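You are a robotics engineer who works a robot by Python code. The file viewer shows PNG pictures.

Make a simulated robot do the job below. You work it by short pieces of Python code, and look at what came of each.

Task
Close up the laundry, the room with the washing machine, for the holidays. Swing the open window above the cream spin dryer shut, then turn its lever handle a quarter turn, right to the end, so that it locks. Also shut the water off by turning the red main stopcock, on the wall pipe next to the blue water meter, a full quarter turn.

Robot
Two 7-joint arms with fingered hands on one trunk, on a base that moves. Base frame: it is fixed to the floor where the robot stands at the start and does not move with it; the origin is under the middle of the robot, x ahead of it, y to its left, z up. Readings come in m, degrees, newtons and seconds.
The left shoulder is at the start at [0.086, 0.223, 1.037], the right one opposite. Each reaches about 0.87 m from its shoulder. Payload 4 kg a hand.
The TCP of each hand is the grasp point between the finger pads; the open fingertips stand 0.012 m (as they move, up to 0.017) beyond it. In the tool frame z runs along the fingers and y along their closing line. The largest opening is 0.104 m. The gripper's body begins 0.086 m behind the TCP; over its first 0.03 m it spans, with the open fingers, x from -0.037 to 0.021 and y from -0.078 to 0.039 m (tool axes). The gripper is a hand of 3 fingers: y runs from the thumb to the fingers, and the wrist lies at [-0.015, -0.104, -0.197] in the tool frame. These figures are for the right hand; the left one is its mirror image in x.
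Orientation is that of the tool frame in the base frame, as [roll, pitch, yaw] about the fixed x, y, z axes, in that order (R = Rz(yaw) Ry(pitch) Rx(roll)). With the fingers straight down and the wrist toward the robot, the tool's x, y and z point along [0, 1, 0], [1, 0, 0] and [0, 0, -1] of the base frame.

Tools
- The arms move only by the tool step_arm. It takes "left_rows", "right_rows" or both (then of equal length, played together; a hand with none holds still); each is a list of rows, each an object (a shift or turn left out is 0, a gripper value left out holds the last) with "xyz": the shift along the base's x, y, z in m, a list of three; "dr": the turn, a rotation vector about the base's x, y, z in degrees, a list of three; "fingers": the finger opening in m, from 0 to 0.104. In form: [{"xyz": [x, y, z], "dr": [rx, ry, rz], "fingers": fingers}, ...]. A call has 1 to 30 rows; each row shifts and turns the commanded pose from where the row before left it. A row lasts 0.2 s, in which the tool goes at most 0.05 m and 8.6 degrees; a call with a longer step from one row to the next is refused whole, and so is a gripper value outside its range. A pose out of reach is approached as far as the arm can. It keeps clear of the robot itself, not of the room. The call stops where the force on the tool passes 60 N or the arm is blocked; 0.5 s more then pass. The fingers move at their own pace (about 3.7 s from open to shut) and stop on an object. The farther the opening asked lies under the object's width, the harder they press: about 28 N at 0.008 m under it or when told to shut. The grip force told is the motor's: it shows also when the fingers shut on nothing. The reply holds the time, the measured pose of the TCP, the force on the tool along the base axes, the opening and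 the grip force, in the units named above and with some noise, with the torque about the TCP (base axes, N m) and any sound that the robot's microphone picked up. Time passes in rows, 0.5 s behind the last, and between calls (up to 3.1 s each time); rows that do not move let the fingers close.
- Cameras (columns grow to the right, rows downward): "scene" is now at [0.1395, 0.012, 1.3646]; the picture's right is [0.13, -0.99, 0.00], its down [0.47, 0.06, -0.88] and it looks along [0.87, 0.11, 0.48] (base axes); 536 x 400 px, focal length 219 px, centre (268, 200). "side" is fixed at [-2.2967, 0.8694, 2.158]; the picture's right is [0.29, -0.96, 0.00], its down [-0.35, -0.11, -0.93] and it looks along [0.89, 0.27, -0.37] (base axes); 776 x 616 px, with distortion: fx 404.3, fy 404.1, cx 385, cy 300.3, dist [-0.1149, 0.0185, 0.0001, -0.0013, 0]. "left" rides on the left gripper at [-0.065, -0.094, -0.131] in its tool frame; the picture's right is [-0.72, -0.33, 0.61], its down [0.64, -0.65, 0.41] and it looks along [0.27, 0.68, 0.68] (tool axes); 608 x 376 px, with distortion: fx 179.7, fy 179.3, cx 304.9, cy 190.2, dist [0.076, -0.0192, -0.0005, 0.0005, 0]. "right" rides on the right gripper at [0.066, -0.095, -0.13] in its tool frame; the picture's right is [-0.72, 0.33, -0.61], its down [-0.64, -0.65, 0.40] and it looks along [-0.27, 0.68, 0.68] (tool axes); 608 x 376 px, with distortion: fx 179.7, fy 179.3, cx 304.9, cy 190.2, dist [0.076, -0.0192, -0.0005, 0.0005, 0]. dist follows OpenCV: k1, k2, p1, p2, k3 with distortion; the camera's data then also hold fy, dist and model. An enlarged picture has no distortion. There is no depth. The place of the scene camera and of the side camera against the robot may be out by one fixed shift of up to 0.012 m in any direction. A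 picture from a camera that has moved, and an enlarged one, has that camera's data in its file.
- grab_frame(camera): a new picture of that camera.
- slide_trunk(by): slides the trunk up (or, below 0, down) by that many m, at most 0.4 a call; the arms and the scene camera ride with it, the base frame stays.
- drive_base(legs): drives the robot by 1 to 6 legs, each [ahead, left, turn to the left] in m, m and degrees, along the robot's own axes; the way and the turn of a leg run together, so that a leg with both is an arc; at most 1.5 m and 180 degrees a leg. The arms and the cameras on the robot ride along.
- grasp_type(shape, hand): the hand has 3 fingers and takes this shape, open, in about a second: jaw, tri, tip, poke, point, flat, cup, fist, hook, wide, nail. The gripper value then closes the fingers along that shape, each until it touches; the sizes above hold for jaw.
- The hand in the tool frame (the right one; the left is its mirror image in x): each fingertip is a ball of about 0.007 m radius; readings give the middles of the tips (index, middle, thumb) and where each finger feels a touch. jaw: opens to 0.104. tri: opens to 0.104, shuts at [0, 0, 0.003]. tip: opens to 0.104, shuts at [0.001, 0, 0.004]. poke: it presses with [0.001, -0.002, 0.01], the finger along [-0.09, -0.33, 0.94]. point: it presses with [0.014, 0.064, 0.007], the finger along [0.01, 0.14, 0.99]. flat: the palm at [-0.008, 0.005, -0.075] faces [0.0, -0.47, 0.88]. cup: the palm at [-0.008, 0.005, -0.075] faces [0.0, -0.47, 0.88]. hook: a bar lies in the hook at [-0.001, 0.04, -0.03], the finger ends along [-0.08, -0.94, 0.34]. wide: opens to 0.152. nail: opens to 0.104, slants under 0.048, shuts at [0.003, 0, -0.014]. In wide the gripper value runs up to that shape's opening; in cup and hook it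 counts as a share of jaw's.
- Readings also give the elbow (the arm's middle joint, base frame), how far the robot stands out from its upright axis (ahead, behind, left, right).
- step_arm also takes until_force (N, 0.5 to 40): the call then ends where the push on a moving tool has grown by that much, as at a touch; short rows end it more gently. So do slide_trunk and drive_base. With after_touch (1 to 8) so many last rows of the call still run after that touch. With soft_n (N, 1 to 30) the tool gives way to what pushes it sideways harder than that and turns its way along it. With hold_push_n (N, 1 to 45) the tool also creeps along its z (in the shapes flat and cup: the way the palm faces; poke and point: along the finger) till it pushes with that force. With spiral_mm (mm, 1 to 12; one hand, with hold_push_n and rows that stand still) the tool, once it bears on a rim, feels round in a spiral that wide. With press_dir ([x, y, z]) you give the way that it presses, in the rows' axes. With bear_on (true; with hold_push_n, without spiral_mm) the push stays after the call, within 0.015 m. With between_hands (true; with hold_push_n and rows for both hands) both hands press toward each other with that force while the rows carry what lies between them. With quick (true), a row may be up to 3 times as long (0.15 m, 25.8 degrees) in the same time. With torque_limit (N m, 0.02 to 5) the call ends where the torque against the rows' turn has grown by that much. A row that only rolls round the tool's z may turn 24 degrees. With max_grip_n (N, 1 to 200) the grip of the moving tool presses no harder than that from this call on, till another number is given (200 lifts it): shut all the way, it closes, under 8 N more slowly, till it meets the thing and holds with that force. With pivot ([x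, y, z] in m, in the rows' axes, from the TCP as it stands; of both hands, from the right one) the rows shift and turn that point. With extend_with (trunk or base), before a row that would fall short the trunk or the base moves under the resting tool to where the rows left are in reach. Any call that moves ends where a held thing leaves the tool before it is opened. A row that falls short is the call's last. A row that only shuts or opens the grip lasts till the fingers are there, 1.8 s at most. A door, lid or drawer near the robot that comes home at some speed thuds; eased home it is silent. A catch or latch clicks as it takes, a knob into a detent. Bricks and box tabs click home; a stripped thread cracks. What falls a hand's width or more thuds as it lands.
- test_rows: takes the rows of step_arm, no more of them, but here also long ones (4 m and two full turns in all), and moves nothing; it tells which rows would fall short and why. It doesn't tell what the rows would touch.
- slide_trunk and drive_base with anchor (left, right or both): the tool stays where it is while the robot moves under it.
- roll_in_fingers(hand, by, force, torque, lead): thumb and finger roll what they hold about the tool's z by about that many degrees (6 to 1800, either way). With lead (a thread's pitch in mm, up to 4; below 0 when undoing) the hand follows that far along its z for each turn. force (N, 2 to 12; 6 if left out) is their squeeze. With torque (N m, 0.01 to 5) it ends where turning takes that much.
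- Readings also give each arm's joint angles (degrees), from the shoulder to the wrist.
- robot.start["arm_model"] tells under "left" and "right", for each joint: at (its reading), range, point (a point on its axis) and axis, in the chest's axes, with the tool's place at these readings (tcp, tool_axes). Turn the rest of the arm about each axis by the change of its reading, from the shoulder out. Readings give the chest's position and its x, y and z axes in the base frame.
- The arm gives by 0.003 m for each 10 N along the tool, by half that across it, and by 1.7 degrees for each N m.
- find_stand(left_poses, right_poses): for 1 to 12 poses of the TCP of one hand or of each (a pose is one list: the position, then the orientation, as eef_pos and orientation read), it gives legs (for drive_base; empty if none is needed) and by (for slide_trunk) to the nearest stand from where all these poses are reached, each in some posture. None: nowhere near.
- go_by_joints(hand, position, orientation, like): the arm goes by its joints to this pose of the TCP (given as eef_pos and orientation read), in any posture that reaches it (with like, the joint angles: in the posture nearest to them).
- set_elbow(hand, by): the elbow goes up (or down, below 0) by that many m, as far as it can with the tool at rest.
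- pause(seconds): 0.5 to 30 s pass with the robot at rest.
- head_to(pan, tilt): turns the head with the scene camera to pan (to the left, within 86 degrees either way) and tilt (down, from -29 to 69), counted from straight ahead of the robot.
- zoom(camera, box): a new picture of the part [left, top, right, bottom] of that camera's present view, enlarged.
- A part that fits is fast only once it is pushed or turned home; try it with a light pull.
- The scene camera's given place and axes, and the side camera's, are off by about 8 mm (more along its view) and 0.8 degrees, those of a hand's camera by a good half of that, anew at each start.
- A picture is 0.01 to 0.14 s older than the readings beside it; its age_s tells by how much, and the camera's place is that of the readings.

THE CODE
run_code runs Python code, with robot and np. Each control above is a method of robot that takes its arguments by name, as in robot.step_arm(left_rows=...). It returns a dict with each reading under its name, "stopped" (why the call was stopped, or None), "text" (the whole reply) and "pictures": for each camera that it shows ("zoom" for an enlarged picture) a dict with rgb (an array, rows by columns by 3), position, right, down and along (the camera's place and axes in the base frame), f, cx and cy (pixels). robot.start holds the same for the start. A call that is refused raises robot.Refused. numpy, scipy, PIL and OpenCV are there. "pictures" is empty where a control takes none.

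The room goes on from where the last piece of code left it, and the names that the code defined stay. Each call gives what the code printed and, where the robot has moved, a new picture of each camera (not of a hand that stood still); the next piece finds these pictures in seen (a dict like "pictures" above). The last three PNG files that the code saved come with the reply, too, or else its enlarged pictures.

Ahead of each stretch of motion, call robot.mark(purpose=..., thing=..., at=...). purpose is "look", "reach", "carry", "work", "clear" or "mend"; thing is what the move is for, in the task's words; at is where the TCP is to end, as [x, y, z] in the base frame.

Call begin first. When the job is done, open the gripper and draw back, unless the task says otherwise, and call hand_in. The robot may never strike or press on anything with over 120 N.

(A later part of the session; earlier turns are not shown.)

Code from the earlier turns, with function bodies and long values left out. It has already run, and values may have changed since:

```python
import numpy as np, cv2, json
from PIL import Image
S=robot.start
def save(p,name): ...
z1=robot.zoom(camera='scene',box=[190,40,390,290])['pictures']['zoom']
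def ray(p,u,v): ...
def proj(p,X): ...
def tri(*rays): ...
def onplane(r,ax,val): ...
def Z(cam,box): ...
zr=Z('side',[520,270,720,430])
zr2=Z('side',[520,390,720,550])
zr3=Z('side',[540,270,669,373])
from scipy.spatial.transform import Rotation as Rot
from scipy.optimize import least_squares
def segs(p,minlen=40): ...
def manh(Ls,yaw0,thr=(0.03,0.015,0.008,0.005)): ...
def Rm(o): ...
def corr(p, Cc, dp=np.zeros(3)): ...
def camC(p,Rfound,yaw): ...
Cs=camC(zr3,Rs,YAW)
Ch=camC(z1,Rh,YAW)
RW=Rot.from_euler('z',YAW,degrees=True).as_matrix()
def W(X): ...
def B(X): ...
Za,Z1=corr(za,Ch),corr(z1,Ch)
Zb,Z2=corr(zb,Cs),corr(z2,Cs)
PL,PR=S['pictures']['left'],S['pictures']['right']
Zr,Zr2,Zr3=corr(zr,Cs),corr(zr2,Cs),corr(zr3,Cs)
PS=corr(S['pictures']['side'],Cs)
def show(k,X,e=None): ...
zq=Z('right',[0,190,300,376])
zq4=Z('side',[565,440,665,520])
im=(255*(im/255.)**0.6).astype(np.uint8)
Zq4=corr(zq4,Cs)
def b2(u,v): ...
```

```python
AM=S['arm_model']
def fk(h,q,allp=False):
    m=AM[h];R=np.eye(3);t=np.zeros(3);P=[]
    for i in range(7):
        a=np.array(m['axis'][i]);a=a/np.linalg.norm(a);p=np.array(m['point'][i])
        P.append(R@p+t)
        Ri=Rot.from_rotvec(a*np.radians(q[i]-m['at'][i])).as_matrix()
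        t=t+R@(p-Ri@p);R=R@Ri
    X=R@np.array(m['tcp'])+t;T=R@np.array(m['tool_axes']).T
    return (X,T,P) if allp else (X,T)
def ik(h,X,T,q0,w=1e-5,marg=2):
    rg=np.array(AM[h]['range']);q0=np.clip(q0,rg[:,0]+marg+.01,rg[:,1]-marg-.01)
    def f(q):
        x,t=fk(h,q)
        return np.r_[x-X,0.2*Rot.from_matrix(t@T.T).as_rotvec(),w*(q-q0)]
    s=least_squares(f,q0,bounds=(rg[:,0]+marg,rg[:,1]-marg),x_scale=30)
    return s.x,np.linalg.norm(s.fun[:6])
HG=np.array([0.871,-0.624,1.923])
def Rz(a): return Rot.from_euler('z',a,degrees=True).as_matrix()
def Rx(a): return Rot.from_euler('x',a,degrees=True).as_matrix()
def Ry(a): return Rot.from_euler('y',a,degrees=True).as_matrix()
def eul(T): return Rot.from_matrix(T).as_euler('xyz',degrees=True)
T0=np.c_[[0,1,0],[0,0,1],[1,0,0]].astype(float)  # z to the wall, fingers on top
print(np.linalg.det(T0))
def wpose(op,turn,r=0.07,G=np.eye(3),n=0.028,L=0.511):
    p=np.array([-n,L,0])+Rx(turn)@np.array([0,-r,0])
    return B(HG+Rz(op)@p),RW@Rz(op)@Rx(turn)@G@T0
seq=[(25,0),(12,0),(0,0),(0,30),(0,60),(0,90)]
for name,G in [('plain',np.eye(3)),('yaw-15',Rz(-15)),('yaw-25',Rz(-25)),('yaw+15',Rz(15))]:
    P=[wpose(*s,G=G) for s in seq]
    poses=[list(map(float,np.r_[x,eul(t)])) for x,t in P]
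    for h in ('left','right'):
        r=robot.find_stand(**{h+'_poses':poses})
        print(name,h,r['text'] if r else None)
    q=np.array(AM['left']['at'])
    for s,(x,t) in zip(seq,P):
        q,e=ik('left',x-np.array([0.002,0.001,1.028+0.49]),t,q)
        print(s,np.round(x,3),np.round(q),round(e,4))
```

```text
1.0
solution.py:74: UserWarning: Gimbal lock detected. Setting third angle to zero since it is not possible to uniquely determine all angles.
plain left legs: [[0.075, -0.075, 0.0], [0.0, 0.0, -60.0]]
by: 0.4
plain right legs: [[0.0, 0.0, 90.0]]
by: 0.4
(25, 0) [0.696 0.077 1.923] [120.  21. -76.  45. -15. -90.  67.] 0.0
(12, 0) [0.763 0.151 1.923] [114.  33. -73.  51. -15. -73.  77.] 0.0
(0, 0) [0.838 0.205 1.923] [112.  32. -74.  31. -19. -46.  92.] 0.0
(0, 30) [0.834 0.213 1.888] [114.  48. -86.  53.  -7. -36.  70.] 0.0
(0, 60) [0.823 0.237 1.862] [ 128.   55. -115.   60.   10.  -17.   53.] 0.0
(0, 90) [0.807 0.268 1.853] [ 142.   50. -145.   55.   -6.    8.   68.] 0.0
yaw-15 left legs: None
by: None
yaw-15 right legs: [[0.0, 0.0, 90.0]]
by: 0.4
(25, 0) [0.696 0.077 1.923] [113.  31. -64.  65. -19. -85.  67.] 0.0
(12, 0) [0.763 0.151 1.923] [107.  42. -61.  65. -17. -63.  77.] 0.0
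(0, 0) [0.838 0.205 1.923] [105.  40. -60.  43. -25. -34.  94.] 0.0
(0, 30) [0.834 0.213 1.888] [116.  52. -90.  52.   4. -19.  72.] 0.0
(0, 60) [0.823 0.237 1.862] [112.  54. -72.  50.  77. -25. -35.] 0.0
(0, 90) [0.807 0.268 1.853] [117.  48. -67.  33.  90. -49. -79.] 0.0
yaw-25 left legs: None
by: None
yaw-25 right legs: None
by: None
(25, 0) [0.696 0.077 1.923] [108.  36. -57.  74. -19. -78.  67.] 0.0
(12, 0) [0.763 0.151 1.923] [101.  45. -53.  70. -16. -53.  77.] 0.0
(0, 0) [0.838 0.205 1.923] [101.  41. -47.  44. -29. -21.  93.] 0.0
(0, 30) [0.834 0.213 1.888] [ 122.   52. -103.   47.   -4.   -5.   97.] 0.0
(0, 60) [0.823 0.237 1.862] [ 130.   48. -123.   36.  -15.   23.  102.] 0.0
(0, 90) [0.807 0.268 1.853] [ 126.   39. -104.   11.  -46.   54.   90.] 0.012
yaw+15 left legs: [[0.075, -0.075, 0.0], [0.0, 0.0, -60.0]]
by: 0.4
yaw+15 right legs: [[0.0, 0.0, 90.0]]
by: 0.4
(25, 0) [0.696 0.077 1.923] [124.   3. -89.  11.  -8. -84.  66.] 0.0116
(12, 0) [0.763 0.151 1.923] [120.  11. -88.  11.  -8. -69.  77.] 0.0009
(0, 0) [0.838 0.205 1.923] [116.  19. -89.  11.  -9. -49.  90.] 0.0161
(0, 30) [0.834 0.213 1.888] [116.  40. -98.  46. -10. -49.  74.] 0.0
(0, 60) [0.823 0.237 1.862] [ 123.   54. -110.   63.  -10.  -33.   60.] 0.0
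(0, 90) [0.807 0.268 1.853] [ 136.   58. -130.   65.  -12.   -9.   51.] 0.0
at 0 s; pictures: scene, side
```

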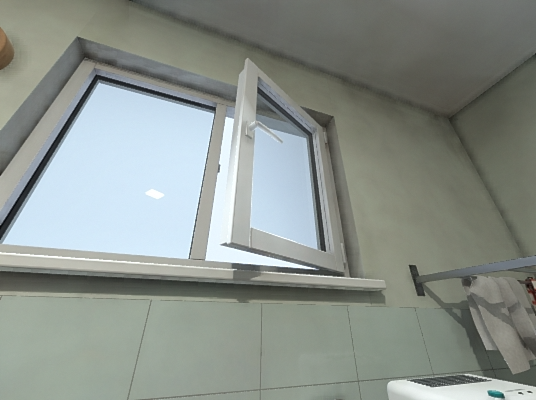

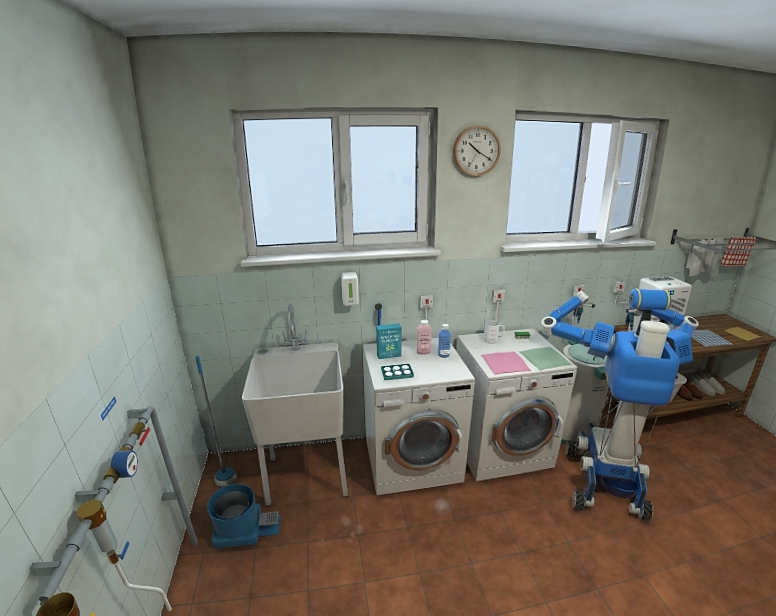

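```python
robot.mark(purpose='reach',thing='window lever handle',at=[0.536,0.283,1.47])
r=robot.slide_trunk(by=0.4);print(r['stopped'])
if r['stopped'] is None:
    r=robot.slide_trunk(by=0.09)
print(r['text'])
ps=robot.grab_frame(camera='scene')['pictures']['scene']
c=proj(ps,[0.68,0.09,1.923]);print(c)
zd=Z('scene',[int(c[0])-45,int(c[1])-33,int(c[0])+45,int(c[1])+34])
```

```text
None
time: 7.5
left_eef_pos: [0.5347, 0.2835, 1.4694]
left_orientation: [-179.9, 0.1, 89.9]
left_contact_force: [-1.1, -0.5, 0.1]
left_moment: [0.01, 0.01, 0.05]
left_finger_gap: 0.1035
left_finger_force: 0.0
left_shape: jaw
left_fingertips: [[-0.0062, 0.0578, 0.0033], [0.011, 0.0593, 0.0044], [0.0004, -0.0588, 0.0014]]
left_joint angles: [49.9, 77.0, -19.1, 118.7, 72.5, -91.3, 46.1]
left_elbow: [0.2344, 0.5042, 1.5244]
right_eef_pos: [0.5053, -0.0664, 1.4689]
right_orientation: [-179.9, 0.1, 90.1]
right_contact_force: [0.7, -0.1, 1.0]
right_moment: [0.01, 0.0, 0.0]
right_finger_gap: 0.1037
right_finger_force: 0.1
right_shape: jaw
right_fingertips: [[0.006, 0.0576, 0.0022], [-0.0105, 0.0596, 0.0045], [0.0005, -0.0584, 0.0027]]
right_joint angles: [82.1, 53.3, -49.2, 122.5, -112.2, 102.4, -101.0]
right_elbow: [0.363, -0.3876, 1.5686]
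trunk travel left (down, up): [-0.935, 0.005]
robot x, y, heading: [0.0021, -0.0008, -0.2]
stands out: [0.612, 0.343, 0.586, 0.458]
chest position: [0.003, 0.0014, 1.5186]
chest axes: [[1.0, 0.0, -0.0023], [0.0, 1.0, -0.0008], [0.0023, 0.0008, 1.0]]
head pan, tilt: [7.2, -28.6]
[263.9863 285.4768]
at 7 s; pictures: scene, right, left, side, 070_zoom.png
```

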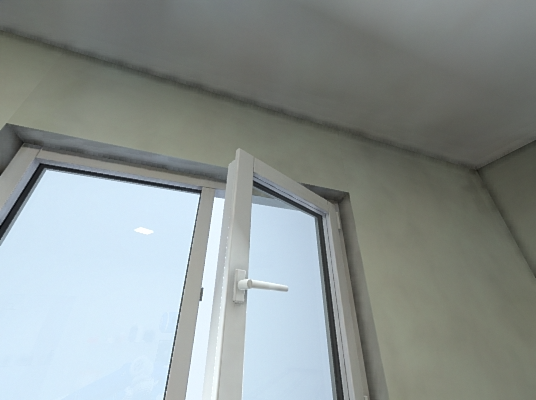

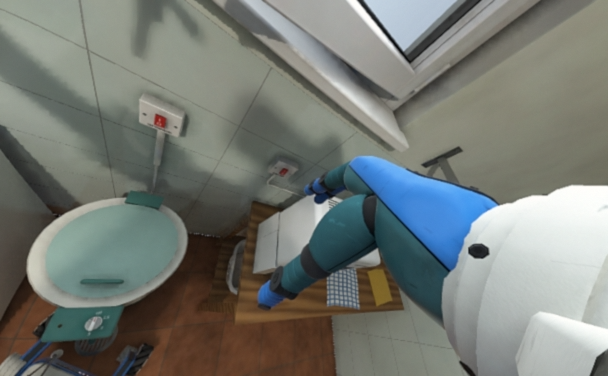

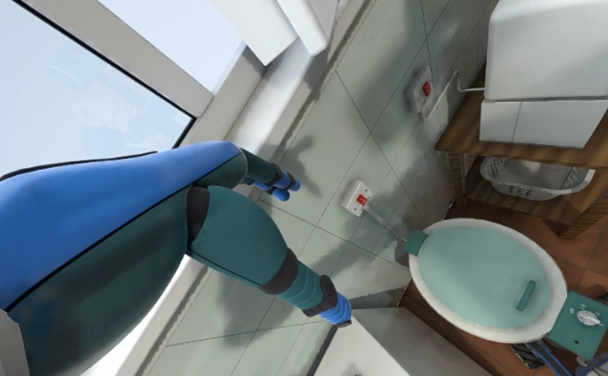

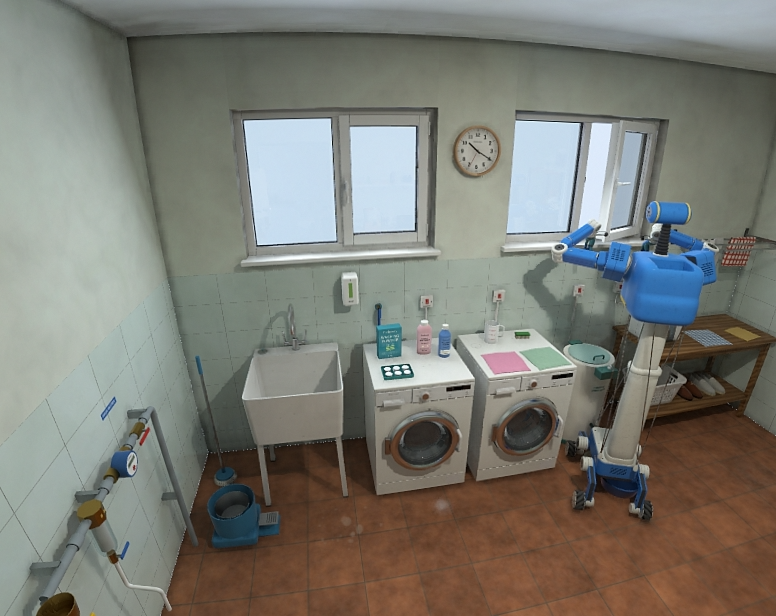

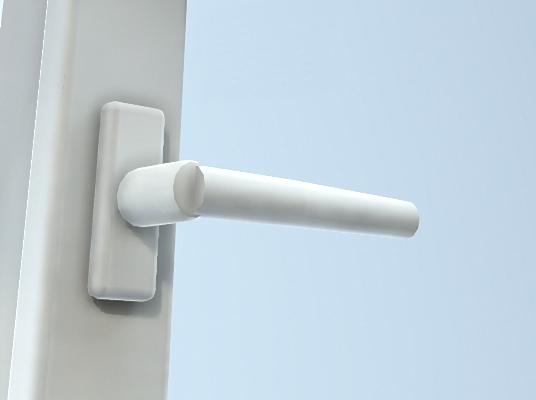

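```python
Zd=corr(zd,Ch)
ze=Z('scene',[180,130,380,400]);Ze=corr(ze,Ch)
zf=Z('scene',[290,185,380,252]);Zf=corr(zf,Ch)
zg=Z('right',[330,20,480,150])
for k,v in {
'hub_end':(ray(Za,220,138),ray(Zd,190,189)),
'lever_tip':(ray(Za,368,251),ray(Zd,414,220)),
'plate_tl':(ray(Za,168,121),ray(Zd,115,103)),
'plate_bl':(ray(Za,163,211),ray(Zd,102,297)),
'plate_br':(ray(Za,194,232),ray(Zd,154,299)),
'hub_base':(ray(Za,183,172),ray(Zd,136,198)),
}.items(): show(k,*tri(*v))
print(zd['f'])
```

```text
hub_end [0.635 0.114 1.921] room [ 0.621 -0.176  1.921] [0.0001 0.0001]
lever_tip [0.731 0.038 1.921] room [ 0.673 -0.286  1.921] [0.0014 0.0014]
plate_tl [0.65  0.147 1.955] room [ 0.648 -0.152  1.955] [0.0004 0.0004]
plate_bl [0.65  0.147 1.886] room [ 0.649 -0.153  1.886] [0.0006 0.0006]
plate_br [0.669 0.133 1.887] room [ 0.659 -0.174  1.887] [0.0001 0.0001]
hub_base [0.656 0.138 1.921] room [ 0.651 -0.163  1.921] [0.0003 0.0003]
1304.3
at 7 s; pictures: 072_zoom.png, 073_zoom.png, 074_zoom.png
```

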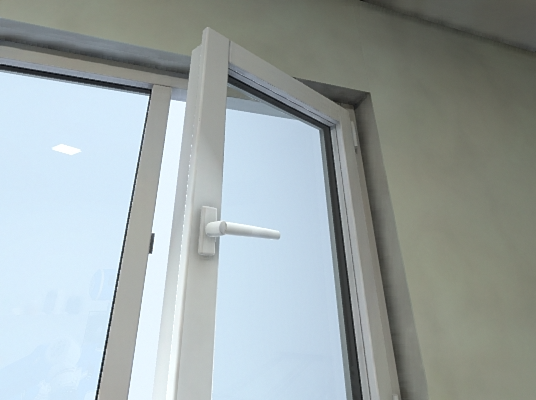

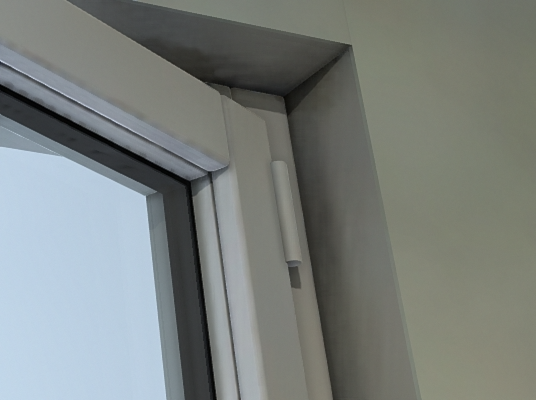

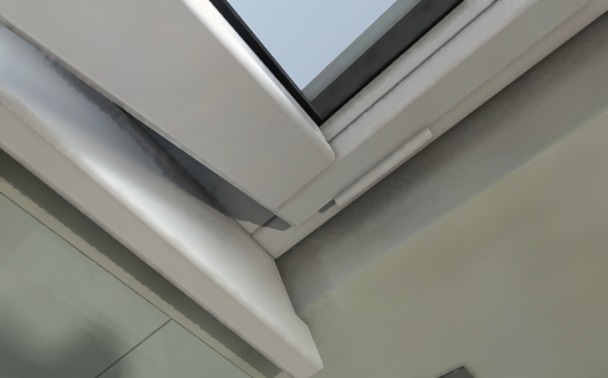

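```python
Z1=corr(z1,Ch)
for k,v in {
'hinge_top':(ray(Zf,279,162),ray(Zb,521,8),ray(Z1,323,142)),
'hinge_bot':(ray(Zf,294,263),ray(Zb,505,73),ray(Z1,326,165)),
'hinge_low_top':(ray(zg,430,132),ray(Zb,407,489),ray(Z1,352,325)),
'hinge_low_bot':(ray(zg,336,203),ray(Zb,393,545),ray(Z1,356,355)),
'recess':(ray(Zf,351,44),ray(Z2,564,85),ray(Z1,338,122)),
'recess_in':(ray(Zf,286,97),ray(Z2,525,89),ray(Z1,327,141)),
'strike':(ray(Ze,152,243),ray(Zb,91,296),ray(Z1,155,206)),
'sash_top':(ray(Ze,208,27),ray(Z1,200,29),ray(Z2,372,100)),
'mull_tr':(ray(Ze,171,87),ray(Z1,166,104),ray(Z2,252,117)),
}.items(): show(k,*tri(*v))
# sash direction from long horizontal edges
for P in (Z1,Ze,Zf):
    out=[]
    for s in segs(P,80):
        n=s[:3]
        if abs(n[2])<0.3: continue
        d=W(np.cross(n,[0,0,1]));a=np.degrees(np.arctan(-d[0]/d[1]))
        out.append((round(a,1),int(s[3]),round(float(np.hypot(n[0],n[1])),2)))
    print(sorted(out))
```

```text
hinge_top [ 1.04  -0.176  2.275] room [ 0.858 -0.614  2.275] [0.0072 0.0072 0.0071]
hinge_bot [ 1.065 -0.181  2.199] room [ 0.878 -0.63   2.199] [0.0015 0.0045 0.0037]
hinge_low_top [ 1.059 -0.183  1.637] room [ 0.872 -0.628  1.637] [0.014  0.01   0.0068]
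hinge_low_bot [ 1.037 -0.176  1.558] room [ 0.855 -0.612  1.558] [0.0136 0.0119 0.0046]
recess [ 1.026 -0.238  2.356] room [ 0.818 -0.663  2.356] [0.0027 0.0044 0.0018]
recess_in [ 1.111 -0.205  2.357] room [ 0.909 -0.671  2.357] [0.0013 0.0075 0.0065]
strike [0.864 0.316 1.922] room [ 0.916 -0.095  1.922] [0.0009 0.0029 0.0027]
sash_top [0.647 0.17  2.32 ] room [ 0.656 -0.131  2.32 ] [0.0021 0.0027 0.0045]
mull_tr [0.851 0.32  2.308] room [ 0.905 -0.085  2.308] [0.0024 0.0029 0.0037]
[(np.float64(-0.5), 173, 0.15), (np.float64(-0.3), 97, 0.82), (np.float64(-0.3), 214, 0.19), (np.float64(-0.2), 217, 0.15), (np.float64(-0.1), 102, 0.22), (np.float64(-0.1), 192, 0.19), (np.float64(-0.0), 153, 0.76), (np.float64(0.1), 151, 0.75), (np.float64(0.1), 174, 0.18), (np.float64(0.1), 182, 0.18), (np.float64(0.1), 186, 0.79), (np.float64(0.1), 360, 0.13), (np.float64(0.3), 83, 0.82), (np.float64(0.5), 179, 0.22), (np.float64(0.8), 100, 0.8), (np.float64(24.6), 84, 0.45), (np.float64(24.7), 161, 0.32), (np.float64(24.9), 109, 0.45), (np.float64(25.0), 101, 0.91), (np.float64(25.0), 113, 0.88)]
[(np.float64(-0.2), 102, 0.54), (np.float64(-0.2), 189, 0.56), (np.float64(-0.1), 151, 0.49), (np.float64(0.1), 151, 0.48), (np.float64(0.1), 152, 0.53), (np.float64(0.2), 191, 0.59), (np.float64(25.1), 114, 0.65)]
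[(np.float64(0.0), 221, 0.59), (np.float64(24.9), 154, 0.67), (np.float64(24.9), 233, 0.66), (np.float64(25.0), 145, 0.73), (np.float64(25.0), 180, 0.63), (np.float64(25.0), 180, 0.68), (np.float64(25.0), 207, 0.64), (np.float64(25.0), 230, 0.66), (np.float64(25.2), 119, 0.62), (np.float64(25.2), 217, 0.65), (np.float64(78.6), 87, 0.73)]
at 7 s; pictures: none, as the robot has not moved
```

```python
from scipy.spatial.transform import Slerp
from math import comb
HG=np.array([0.868,-0.622,1.921])
def wpose(op,turn,r=0.075,G=np.eye(3),n=0.0354-0.006,L=0.5086):
    p=np.array([-n,L,0])+Rx(turn)@np.array([0,-r,0])
    return B(HG+Rz(op)@p),RW@Rz(op)@Rx(turn)@G@T0
def cur(r,h): return np.array(r[h+'_eef_pos'],float),Rm(r[h+'_orientation'])
def torows(P,fingers=None):
    rows=[]
    for i in range(1,len(P)):
        d={'xyz':[float(v) for v in P[i][0]-P[i-1][0]],'dr':[float(v) for v in Rot.from_matrix(P[i][1]@P[i-1][1].T).as_rotvec(degrees=True)]}
        if fingers is not None: d['fingers']=float(fingers if np.isscalar(fingers) else fingers[i-1])
        rows.append(d)
    return rows
def bez(C,t):
    n=len(C)-1;return sum(comb(n,i)*t**i*(1-t)**(n-i)*np.array(C[i],float) for i in range(n+1))
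def ease(n,k=0.5):
    t=np.linspace(0,1,n+1);return (1-k)*t+k*(3*t*t-2*t**3)
def curve(C,Ta,Tb,n,k=0.5):
    sl=Slerp([0,1],Rot.from_matrix([Ta,Tb]))
    return [(bez(C,t),sl(min(max(t,0),1)).as_matrix()) for t in ease(n,k)]
def mx(rows): return max(np.linalg.norm(x['xyz']) for x in rows),max(np.linalg.norm(x['dr']) for x in rows)
def sashdist(X,op=25):
    p=Rz(op).T@(W(X)-HG);lo=np.array([0.005,0,-0.40]);hi=np.array([0.08,0.545,0.40])
    return np.linalg.norm(np.maximum(0,np.maximum(lo-p,p-hi)))
x0,t0=cur(r,'left')
xg,tg=wpose(25,0,G=Rz(-12))
xp=xg-0.065*tg[:,2]
print(xg,xp)
P=curve([x0,[0.55,0.27,1.68],[0.56,0.03,1.88],xp],t0,tg,18)
hp=np.array([[0.028,0.074,0.011],[-0.024,0.074,0.011],[0,-0.068,0.011],[-0.065,-0.094,-0.131]])
q=np.array(r['left_joint angles']);ch=np.array(r['chest position'])
Pr=fk('right',r['right_joint angles'],True)[2]
for x,t in P:
    q,e=ik('left',x-ch,t,q);J=fk('left',q,True)[2]
    print(np.round(x,3),round(min(sashdist(x+t@p) for p in hp),3),np.round(q),np.round(J[5]+ch,3),round(np.linalg.norm(J[5]-Pr[5]),3))
rowsA=torows(P,0.06);print(mx(rowsA))
print(robot.test_rows(left_rows=rowsA)['text'])
Q=P[::2]+[(xg,tg)]+[wpose(a,0,G=Rz(-12*a/25)) for a in (20,15,10,5,0,-1)]+[wpose(-1,a) for a in range(10,101,10)]
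print(robot.test_rows(left_rows=torows(Q))['text'])
```

```text
[0.6973 0.0715 1.921 ] [0.6468 0.0306 1.921 ]
[0.535 0.284 1.469] 0.098 [ 50.  77. -19. 118.  72. -91.  46.] [0.431 0.299 1.667] 0.384
[0.536 0.282 1.49 ] 0.083 [ 52.  77. -19. 119.  71. -92.  47.] [0.422 0.292 1.682] 0.376
[0.538 0.277 1.515] 0.071 [ 56.  77. -19. 120.  69. -94.  49.] [0.413 0.281 1.7  ] 0.366
[0.54  0.27  1.545] 0.064 [ 61.  76. -21. 121.  66. -97.  51.] [0.402 0.265 1.72 ] 0.352
[0.543 0.258 1.578] 0.056 [  67.   74.  -23.  121.   63. -101.   53.] [0.391 0.245 1.741] 0.336
[0.546 0.243 1.613] 0.046 [  74.   71.  -26.  121.   58. -104.   55.] [0.38  0.22  1.762] 0.318
[0.549 0.224 1.65 ] 0.034 [  81.   68.  -29.  120.   53. -108.   56.] [0.371 0.19  1.782] 0.297
[0.553 0.202 1.687] 0.019 [  89.   63.  -34.  118.   47. -111.   56.] [0.365 0.157 1.799] 0.275
[0.558 0.177 1.724] 0.004 [  96.   59.  -39.  115.   40. -113.   57.] [0.361 0.122 1.814] 0.254
[0.564 0.152 1.759] 0.02 [ 103.   56.  -45.  111.   35. -113.   58.] [0.361 0.086 1.826] 0.234
[0.571 0.126 1.791] 0.019 [ 108.   51.  -50.  106.   28. -113.   58.] [0.365 0.051 1.835] 0.216
[0.579 0.103 1.821] 0.032 [ 112.   47.  -54.  101.   22. -112.   58.] [0.372 0.019 1.84 ] 0.201
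[0.588 0.081 1.847] 0.048 [ 116.   43.  -58.   96.   16. -110.   58.] [ 0.384 -0.01   1.842] 0.188
[0.598 0.063 1.868] 0.062 [ 118.   40.  -62.   90.   10. -107.   59.] [ 0.398 -0.034  1.841] 0.179
[0.608 0.05  1.886] 0.072 [ 120.   37.  -66.   85.    5. -105.   61.] [ 0.415 -0.053  1.838] 0.173
[0.619 0.04  1.9  ] 0.078 [ 121.   34.  -69.   80.    1. -102.   62.] [ 0.433 -0.067  1.834] 0.17
[0.629 0.034 1.91 ] 0.082 [ 122.   32.  -71.   76.   -3. -100.   64.] [ 0.452 -0.075  1.828] 0.168
[0.639 0.031 1.917] 0.082 [122.  30. -74.  72.  -6. -98.  66.] [ 0.469 -0.08   1.822] 0.169
[0.647 0.031 1.921] 0.081 [122.  29. -75.  69.  -9. -97.  68.] [ 0.484 -0.082  1.817] 0.171
(np.float64(0.04430358098788809), np.float64(6.688335542351825))
every row is in reach
left fingertips at the last pose, as now bent (base frame): [[0.653, 0.026, 1.981], [0.643, 0.04, 1.982], [0.649, 0.03, 1.864]]
every row is in reach
left fingertips at the last pose, as now bent (base frame): [[0.832, 0.23, 1.833], [0.835, 0.227, 1.849], [0.783, 0.334, 1.859]]
at 7 s; pictures: scene, side
```

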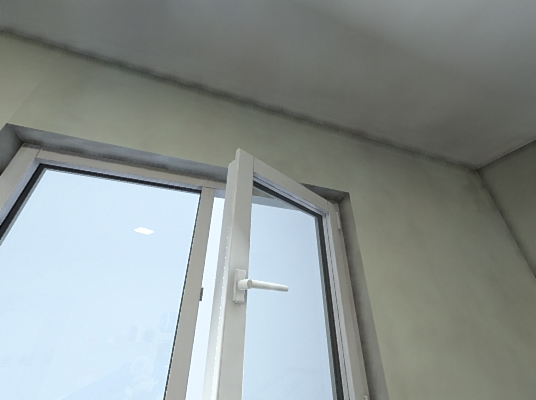

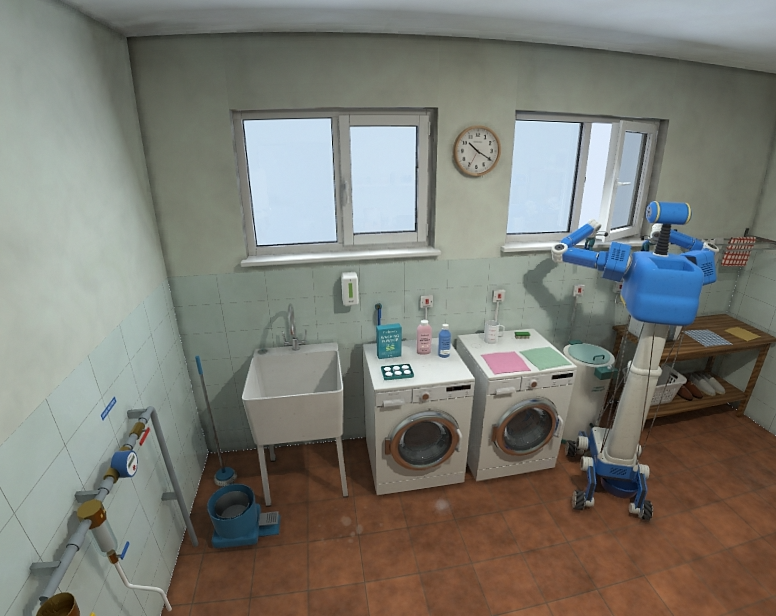

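```python
def sm(t): t=np.clip(t,0,1);return 3*t*t-2*t**3
def appr(C,n=20):
    out=[]
    Tm=Rz(-39)@tg
    sl=Slerp([0,1],Rot.from_matrix([t0,Tm]))
    for t in ease(n,0.4):
        out.append((bez(C,t),Rz(39*t*t-25*t*(1-t))@sl(min(1,t)).as_matrix()))
    return out
P=appr([x0,[0.49,0.24,1.66],[0.49,0.0,1.89],xp])
q=np.array(r['left_joint angles'])
for x,t in P:
    q,e=ik('left',x-ch,t,q);J=fk('left',q,True)[2]
    print(np.round(x,3),round(min(sashdist(x+t@p) for p in hp),3),np.round(q),np.round(J[5]+ch,3),round(np.linalg.norm(J[5]-Pr[5]),3),round(np.linalg.norm(x+t@hp[3]-ch-Pr[5]),3))
rowsA=torows(P,0.06);print(mx(rowsA))
print(robot.test_rows(left_rows=rowsA)['text'])
Q=P[::2]+[(xg,tg)]+[wpose(a,0,G=Rz(-12*a/25)) for a in (20,15,10,5,0,-1)]+[wpose(-1,a) for a in range(10,101,10)]
print(robot.test_rows(left_rows=torows(Q))['text'])
```

```text
[0.535 0.284 1.469] 0.098 [ 50.  77. -19. 118.  72. -91.  46.] [0.431 0.299 1.667] 0.384 0.313
[0.53  0.279 1.488] 0.085 [ 50.  78. -17. 120.  73. -91.  46.] [0.417 0.296 1.68 ] 0.38 0.305
[0.526 0.271 1.511] 0.075 [ 51.  79. -15. 122.  73. -91.  47.] [0.401 0.29  1.695] 0.374 0.296
[0.521 0.262 1.536] 0.071 [ 54.  79. -14. 124.  72. -91.  49.] [0.384 0.282 1.711] 0.368 0.285
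[0.517 0.249 1.564] 0.066 [ 57.  78. -14. 125.  72. -92.  51.] [0.367 0.271 1.729] 0.36 0.273
[0.513 0.234 1.594] 0.06 [ 62.  77. -14. 127.  70. -93.  53.] [0.351 0.256 1.746] 0.351 0.259
[0.511 0.216 1.626] 0.055 [ 68.  75. -16. 127.  67. -96.  55.] [0.336 0.238 1.764] 0.34 0.244
[0.509 0.196 1.658] 0.054 [ 75.  72. -19. 127.  63. -98.  58.] [0.323 0.216 1.78 ] 0.328 0.228
[0.509 0.174 1.691] 0.059 [  82.   69.  -22.  127.   58. -101.   60.] [0.312 0.19  1.795] 0.313 0.212
[0.511 0.152 1.724] 0.059 [  89.   65.  -27.  125.   53. -104.   62.] [0.305 0.162 1.809] 0.297 0.196
[0.515 0.129 1.755] 0.059 [  96.   61.  -31.  123.   46. -106.   63.] [0.301 0.132 1.821] 0.28 0.182
[0.521 0.108 1.785] 0.065 [ 101.   57.  -37.  119.   39. -107.   64.] [0.302 0.1   1.83 ] 0.262 0.17
[0.53  0.088 1.812] 0.073 [ 106.   53.  -42.  115.   32. -108.   64.] [0.308 0.068 1.837] 0.243 0.162
[0.54  0.07  1.837] 0.082 [ 110.   49.  -47.  110.   25. -108.   64.] [0.319 0.037 1.841] 0.224 0.159
[0.553 0.055 1.858] 0.089 [ 114.   46.  -52.  105.   18. -107.   64.] [0.335 0.008 1.843] 0.206 0.162
[0.567 0.043 1.877] 0.094 [ 117.   42.  -56.   99.   12. -105.   65.] [ 0.355 -0.018  1.843] 0.19 0.169
[0.583 0.035 1.891] 0.096 [ 119.   39.  -61.   93.    6. -104.   65.] [ 0.378 -0.04   1.84 ] 0.177 0.18
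[0.599 0.03  1.903] 0.095 [ 120.   36.  -65.   87.    1. -102.   65.] [ 0.404 -0.057  1.835] 0.169 0.195
[0.616 0.028 1.911] 0.092 [ 121.   34.  -69.   81.   -3. -100.   66.] [ 0.432 -0.069  1.83 ] 0.165 0.212
[0.632 0.028 1.917] 0.087 [121.  31. -72.  74.  -7. -98.  67.] [ 0.459 -0.077  1.823] 0.166 0.23
[0.647 0.031 1.921] 0.081 [122.  29. -75.  69. -10. -97.  68.] [ 0.484 -0.082  1.817] 0.171 0.247
(np.float64(0.039529779827171506), np.float64(6.269189192862233))
every row is in reach
left fingertips at the last pose, as now bent (base frame): [[0.652, 0.026, 1.98], [0.643, 0.04, 1.981], [0.648, 0.03, 1.863]]
every row is in reach
left fingertips at the last pose, as now bent (base frame): [[0.832, 0.231, 1.833], [0.835, 0.227, 1.85], [0.783, 0.334, 1.859]]
at 7 s; pictures: scene, side
```

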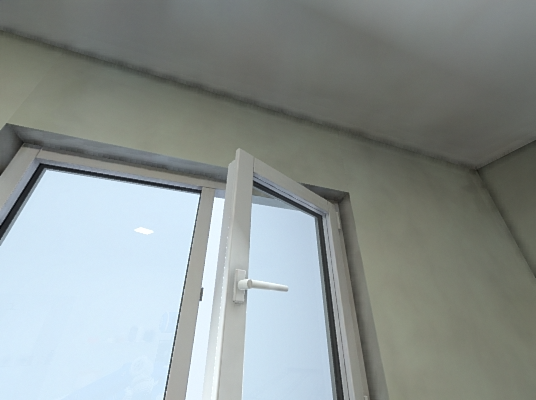

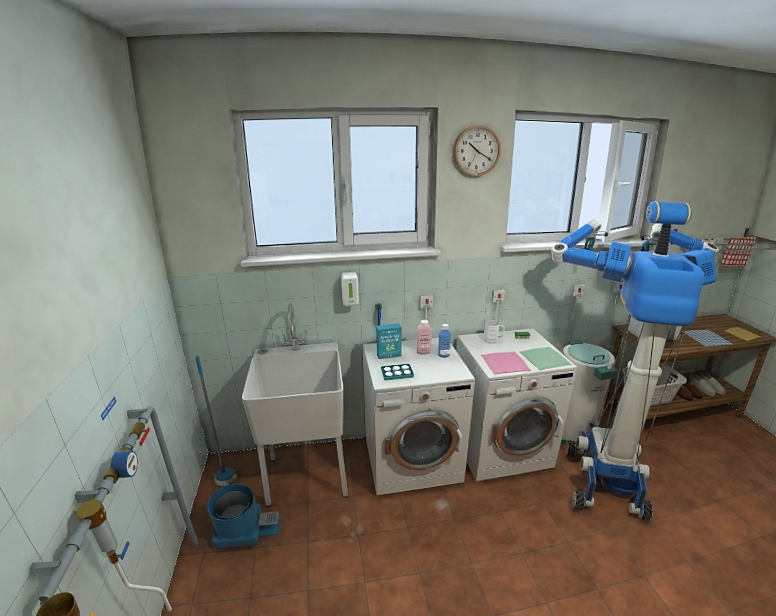

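```python
zl_base=Z('left',[400,200,608,376]);pl_up=robot.grab_frame(camera='left')['pictures']['left']
robot.mark(purpose='reach',thing='window lever handle',at=[float(v) for v in xp])
r=robot.step_arm(left_rows=rowsA)
print(r['text'])
pl=robot.grab_frame(camera='left')['pictures']['left']
c=proj(pl,xg);print(c)
zh=Z('left',[int(c[0])-80,int(c[1])-50,int(c[0])+80,int(c[1])+50])
zi=Z('scene',[215,245,335,335])
```

```text
time: 12.6
left_eef_pos: [0.6458, 0.028, 1.9227]
left_orientation: [89.9, -0.2, 128.9]
left_contact_force: [0.0, 0.8, 0.3]
left_moment: [-0.02, -0.01, -0.03]
left_finger_gap: 0.0589
left_finger_force: 0.1
left_shape: jaw
left_fingertips: [[-0.0057, 0.0372, 0.0038], [0.0103, 0.0374, 0.0039], [0.0003, -0.0378, 0.0038]]
left_joint angles: [122.6, 29.4, -75.1, 69.5, -8.7, -97.1, 67.4]
left_elbow: [0.35, 0.2004, 1.7301]
right_eef_pos: [0.5061, -0.0691, 1.4688]
right_orientation: [-179.9, 0.0, 90.1]
right_contact_force: [-0.6, 1.0, -0.1]
right_moment: [-0.01, 0.02, -0.02]
right_finger_gap: 0.1037
right_finger_force: 0.0
right_shape: jaw
right_fingertips: [[0.006, 0.0576, 0.0022], [-0.0105, 0.0596, 0.0045], [0.0005, -0.0584, 0.0027]]
right_joint angles: [82.2, 53.3, -49.1, 122.5, -112.1, 102.5, -100.9]
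right_elbow: [0.3626, -0.3882, 1.5691]
left joints allow a turn about the tool's z of: [130.0, -40.0]
trunk travel left (down, up): [-0.935, 0.005]
robot x, y, heading: [0.0021, -0.0008, -0.2]
stands out: [0.664, 0.343, 0.316, 0.46]
chest position: [0.0037, -0.0012, 1.5184]
chest axes: [[1.0, 0.0, -0.0031], [0.0, 1.0, 0.0009], [0.0031, -0.0009, 1.0]]
head pan, tilt: [7.2, -28.6]
[343.3276 243.5747]
at 13 s; pictures: scene, left, side, 081_zoom.png, 085_zoom.png, 086_zoom.png
```

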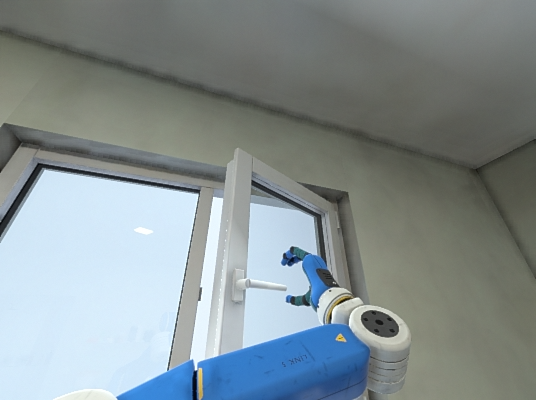

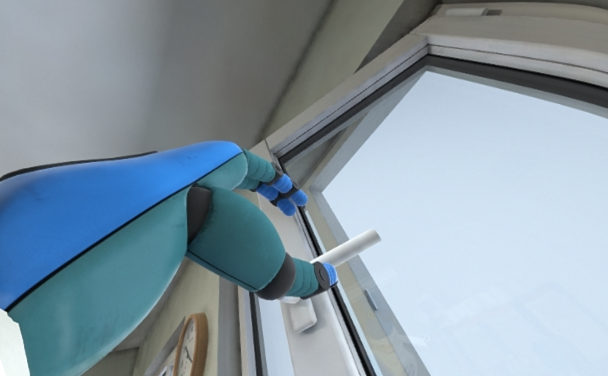

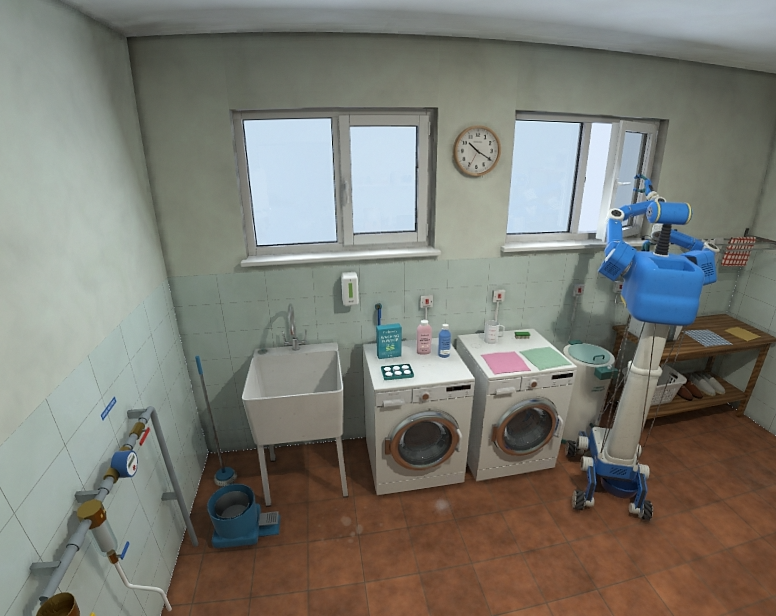

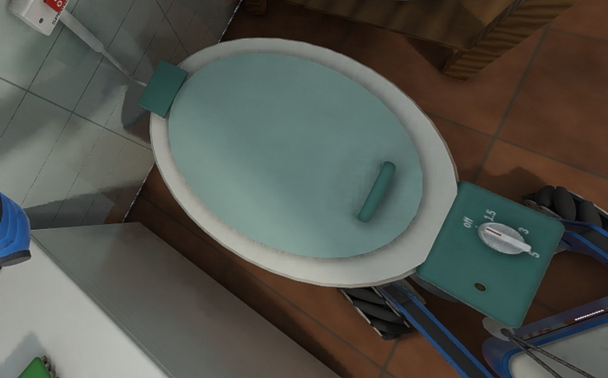

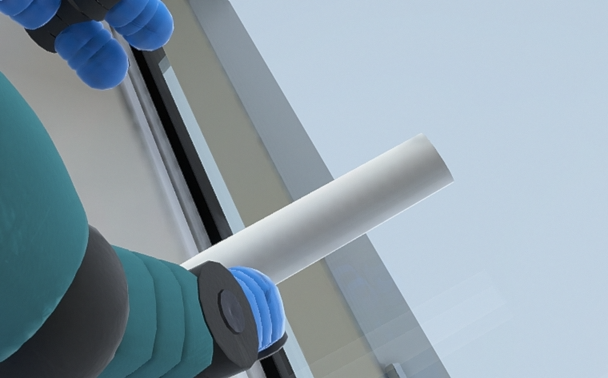

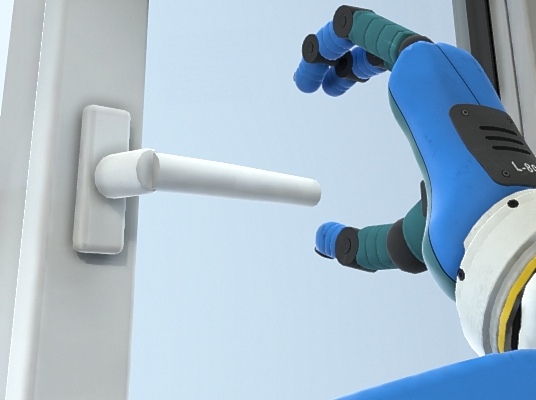

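```python
Zi=corr(zi,Ch)
x1,t1=cur(r,'left')
for t in r['left_fingertips']:
    X=x1+t1@np.array(t);print(X,proj(Zi,X),proj(zh,X))
L=[]
for x in range(0,608-201,202):
    for y in range(0,376-124,125):
        L+=segs(Z('left',[x,y,x+202,y+125]))
R_,n,sd=manh(L,51);print(R_.as_euler('xyz',degrees=True),n,sd)
Cl=camC(zh,R_,51.0);Cl0=camC(PL,Rot.from_euler('xyz',[0.1643,-0.0448,25.8536],degrees=True),26.0)
print(Rot.from_matrix(Cl).as_rotvec(degrees=True),Rot.from_matrix(Cl0).as_rotvec(degrees=True))
for C in (np.eye(3),Cl,Cl0):
    show('tip',*tri(ray(Zi,317,193),ray(corr(zh,C),438,158)))
print(proj(Zi,[0.731,0.038,1.921]),proj(zh,[0.731,0.038,1.921]),proj(Zi,[0.635,0.114,1.921]))
zj=Z('side',[605,160,670,212]);Zj=corr(zj,Cs)
for t in r['left_fingertips']:
    X=x1+t1@np.array(t);print(proj(Zj,X))
print(proj(Zj,[0.731,0.038,1.921]),proj(Zj,[0.635,0.114,1.921]))
save(zj,'a.png')
```

```text
[0.6524 0.0258 1.9599] [328.5168  92.5622] [159.1033  15.8743]
[0.6424 0.0383 1.9601] [302.7875  88.3743] [119.4239  50.3312]
[0.6485 0.0308 1.8849] [323.9129 253.5678] [252.6777 274.5632]
[ 0.1435 -0.0298 51.1167] [1, 28, 59] 0.20958888166013728
[-0.051   0.0157 -0.1796] [-0.0122  0.0298 -0.2222]
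tip [0.721 0.039 1.914] room [ 0.665 -0.281  1.914] [0.0066 0.0066]
tip [0.721 0.039 1.914] room [ 0.666 -0.281  1.914] [0.0066 0.0066]
tip [0.722 0.039 1.914] room [ 0.666 -0.281  1.914] [0.0066 0.0066]
[315.2439 192.9127] [441.3123 107.74  ] [148.5142 170.4235]
[382.4945 239.411 ]
[364.6426 239.9415]
[347.2672 364.7504]
[308.976  293.4877] [216.7363 304.8311]
at 13 s; pictures: a.png
```

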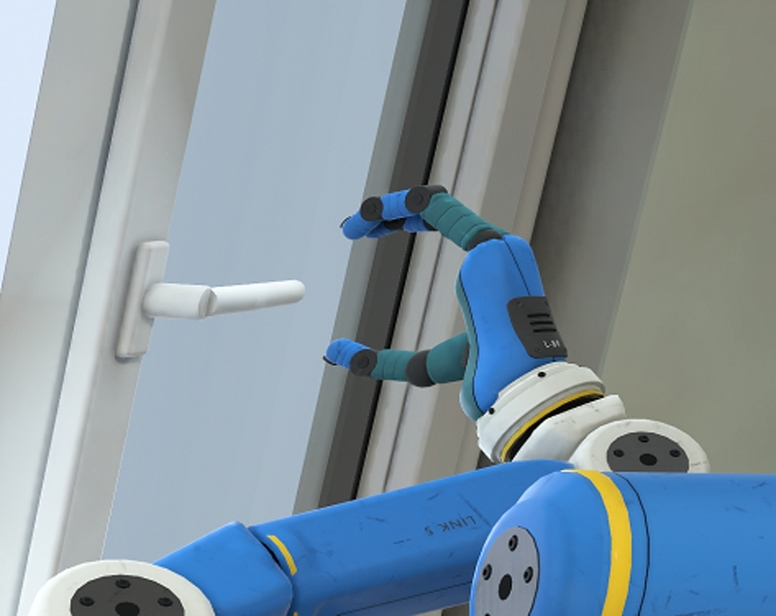

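```python
X,e=tri(ray(Zi,317-3.5,193+7.5),ray(corr(zh,Cl),438+9,158-11),ray(Zj,300+11,290+11.5));show('tip',X,e)
X2,e=tri(ray(Zi,149-3.5,170+7.5),ray(Zj,208+11,302+11.5));show('hub',X2,e)
print(X-np.array([0.731,0.038,1.921]))
# bundle: camera position shifts with priors
tipsX=[x1+t1@np.array(t) for t in r['left_fingertips']]
Zh=corr(zh,Cl);Pl=corr(pl,Cl)
zk=Z('left',[260,285,340,340]);Zk=corr(zk,Cl)
save(zk,'a.png')
```

```text
tip [0.726 0.039 1.914] room [ 0.67  -0.283  1.914] [0.0021 0.0049 0.0029]
hub [0.628 0.114 1.917] room [ 0.614 -0.173  1.917] [0.0001 0.0001]
[-0.0049  0.0012 -0.0066]
at 13 s; pictures: a.png
```

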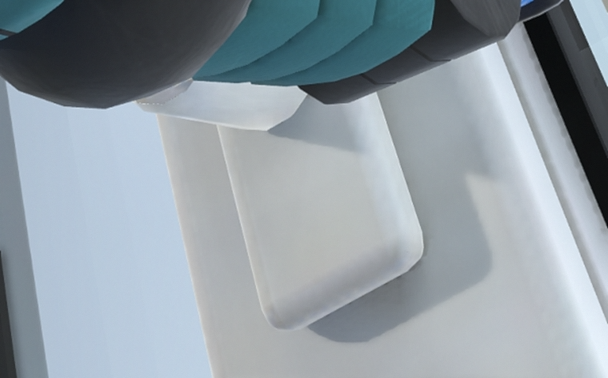

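```python
O=[('f0',Zi,333,86),('f1',Zi,306,81),('f2',Zi,327,245),('f0',Zh,147,25),('f1',Zh,103,63),('f1',Zj,353,228),('f2',Zj,337,354),
('tip',Za,367,251),('tip',Zd,410,220),('tip',Zi,314,193),('tip',Zh,438,158),('tip',Zj,297,290),
('hub',Za,219,138),('hub',Zd,189,189),('hub',Zi,148,170),('hub',Zj,207,302),
('pbl',Za,163,211),('pbl',Zd,102,297),('pbl',Zi,83,251),('pbl',Zk,268,318),
('pbr',Za,194,232),('pbr',Zd,154,299),('pbr',Zi,122,252),('pbr',Zk,414,228),
('hg',Zf,294,263),('hg',Zb,505,73),('hg',Z1,326,165),('hg',Pl,484,12),
('st',Ze,152,243),('st',Zb,91,296),('st',Z1,155,206),('st',Pl,371,301),
]
names=['tip','hub','pbl','pbr','hg','st']
def camof(p):
    return 'side' if p['position'][0]<-1 else ('scene' if p['position'][0]<0.2 else 'left')
ci={'scene':0,'side':1,'left':2}
init=np.array([[0.726,0.039,1.916],[0.63,0.114,1.917],[0.65,0.147,1.886],[0.669,0.133,1.887],[1.06,-0.18,2.2],[0.864,0.316,1.92]])
def f(x):
    D=x[:9].reshape(3,3);Xs=x[9:27].reshape(-1,3);df=x[27:30];res=[]
    for nme,p,u,v in O:
        X=tipsX[int(nme[1])]+df if nme[0]=='f' else Xs[names.index(nme)]
        o,d=ray(p,u,v);o=o+D[ci[camof(p)]]
        res+=list(np.cross(X-o,d)/(0.003 if nme in('hg','st') else 0.001))
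    return np.r_[res,D[0]/0.01,D[1]/0.02,D[2]/0.005,df/0.0015]
s=least_squares(f,np.r_[np.zeros(9),init.ravel(),np.zeros(3)])
print(s.x[:9].reshape(3,3),s.x[27:])
for nme,X in zip(names,s.x[9:27].reshape(-1,3)): show(nme,X)
print([(o[0],camof(o[1]),round(float(np.linalg.norm(e)),1)) for o,e in zip(O,s.fun[:3*len(O)].reshape(-1,3))])
FIT=s.x.copy()
```

```text
[[-0.0075  0.0011 -0.0053]
 [-0.0036 -0.0066 -0.0077]
 [ 0.007   0.0044  0.0085]] [-0.0004 -0.0004 -0.0006]
tip [0.723 0.04  1.915] room [ 0.668 -0.281  1.915] 
hub [0.627 0.115 1.915] room [ 0.614 -0.172  1.915] 
pbl [0.641 0.148 1.881] room [ 0.641 -0.148  1.881] 
pbr [0.662 0.134 1.882] room [ 0.654 -0.17   1.882] 
hg [ 1.054 -0.181  2.191] room [ 0.868 -0.625  2.191] 
st [0.85  0.314 1.914] room [ 0.901 -0.091  1.914] 
[('f0', 'scene', 0.7), ('f1', 'scene', 0.4), ('f2', 'scene', 0.7), ('f0', 'left', 0.8), ('f1', 'left', 0.6), ('f1', 'side', 0.8), ('f2', 'side', 0.8), ('tip', 'scene', 1.1), ('tip', 'scene', 0.8), ('tip', 'scene', 0.7), ('tip', 'left', 1.9), ('tip', 'side', 0.9), ('hub', 'scene', 0.4), ('hub', 'scene', 0.1), ('hub', 'scene', 0.4), ('hub', 'side', 0.6), ('pbl', 'scene', 1.4), ('pbl', 'scene', 0.2), ('pbl', 'scene', 0.6), ('pbl', 'left', 0.8), ('pbr', 'scene', 0.5), ('pbr', 'scene', 0.7), ('pbr', 'scene', 0.4), ('pbr', 'left', 0.7), ('hg', 'scene', 0.3), ('hg', 'side', 0.1), ('hg', 'scene', 0.6), ('hg', 'left', 0.3), ('st', 'scene', 0.7), ('st', 'side', 0.2), ('st', 'scene', 0.3), ('st', 'left', 1.0)]
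at 13 s; pictures: none, as the robot has not moved
```

```python
Dsh={k:FIT[:9].reshape(3,3)[i] for k,i in ci.items()}
def Mcam(p): return np.c_[p['right'],p['down'],p['along']]
dpH=Mcam(zi).T@Dsh['scene'];dpS=Mcam(zj).T@Dsh['side'];dpL=Mcam(zh).T@Dsh['left']
def CH(p): return corr(p,Ch,dpH)
def CS(p): return corr(p,Cs,dpS)
def CL(p): return corr(p,Cl,dpL)
HG=np.array([0.864,-0.622,1.9155])
rel=Rz(25).T@(W(FIT[12:15])-HG);print(rel,Rz(25).T@(W(FIT[9:12])-HG))
def wpose(op,turn,r=0.08,G=np.eye(3),n=-rel[0]+0.002,L=rel[1]):
    p=np.array([-n,L,0])+Rx(turn)@np.array([0,-r,0])
    return B(HG+Rz(op)@p),RW@Rz(op)@Rx(turn)@G@T0
xg,tg=wpose(25,0,G=Rz(-8))
P=curve([x1,xg-0.035*tg[:,2],xg],t1,tg,6)
rows=torows(P,[0.055,0.05,0.045,0.04,0.04,0.04]);print(mx(rows),xg)
robot.mark(purpose='reach',thing='window lever handle',at=[float(v) for v in xg])
r=robot.step_arm(left_rows=rows)
def brief(r,h='left'):
    print('\n'.join(l for l in r['text'].split('\n') if not l.startswith('right' if h=='left' else 'left') and not l.startswith(('chest axes','head pan','stands'))))
brief(r)
zh2=Z('left',[250,180,410,280]);zj2=Z('side',[605,160,670,212])
x2,t2=cur(r,'left')
```

```text
[-0.0362  0.5139 -0.    ] [-0.0336  0.392  -0.0004]
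(np.float64(0.01185875186755051), np.float64(0.8364613286619308)) [0.688  0.0631 1.9155]
time: 14.4
left_eef_pos: [0.6879, 0.0659, 1.9159]
left_orientation: [90.0, 0.1, 133.3]
left_contact_force: [0.2, -0.3, 0.1]
left_moment: [-0.02, -0.01, 0.03]
left_finger_gap: 0.0406
left_finger_force: 0.1
left_shape: jaw
left_fingertips: [[-0.0059, 0.0267, 0.0045], [0.011, 0.0268, 0.0038], [0.0001, -0.0277, 0.0024]]
left_joint angles: [119.9, 28.2, -76.5, 60.5, -11.4, -92.5, 69.3]
left_elbow: [0.3578, 0.1984, 1.7196]
left joints allow a turn about the tool's z of: [120.0, -30.0]
trunk travel left (down, up): [-0.935, 0.005]
robot x, y, heading: [0.0021, -0.0008, -0.2]
chest position: [0.0036, -0.0009, 1.5184]
at 14 s; pictures: scene, left, side, 100_zoom.png, 101_zoom.png
```

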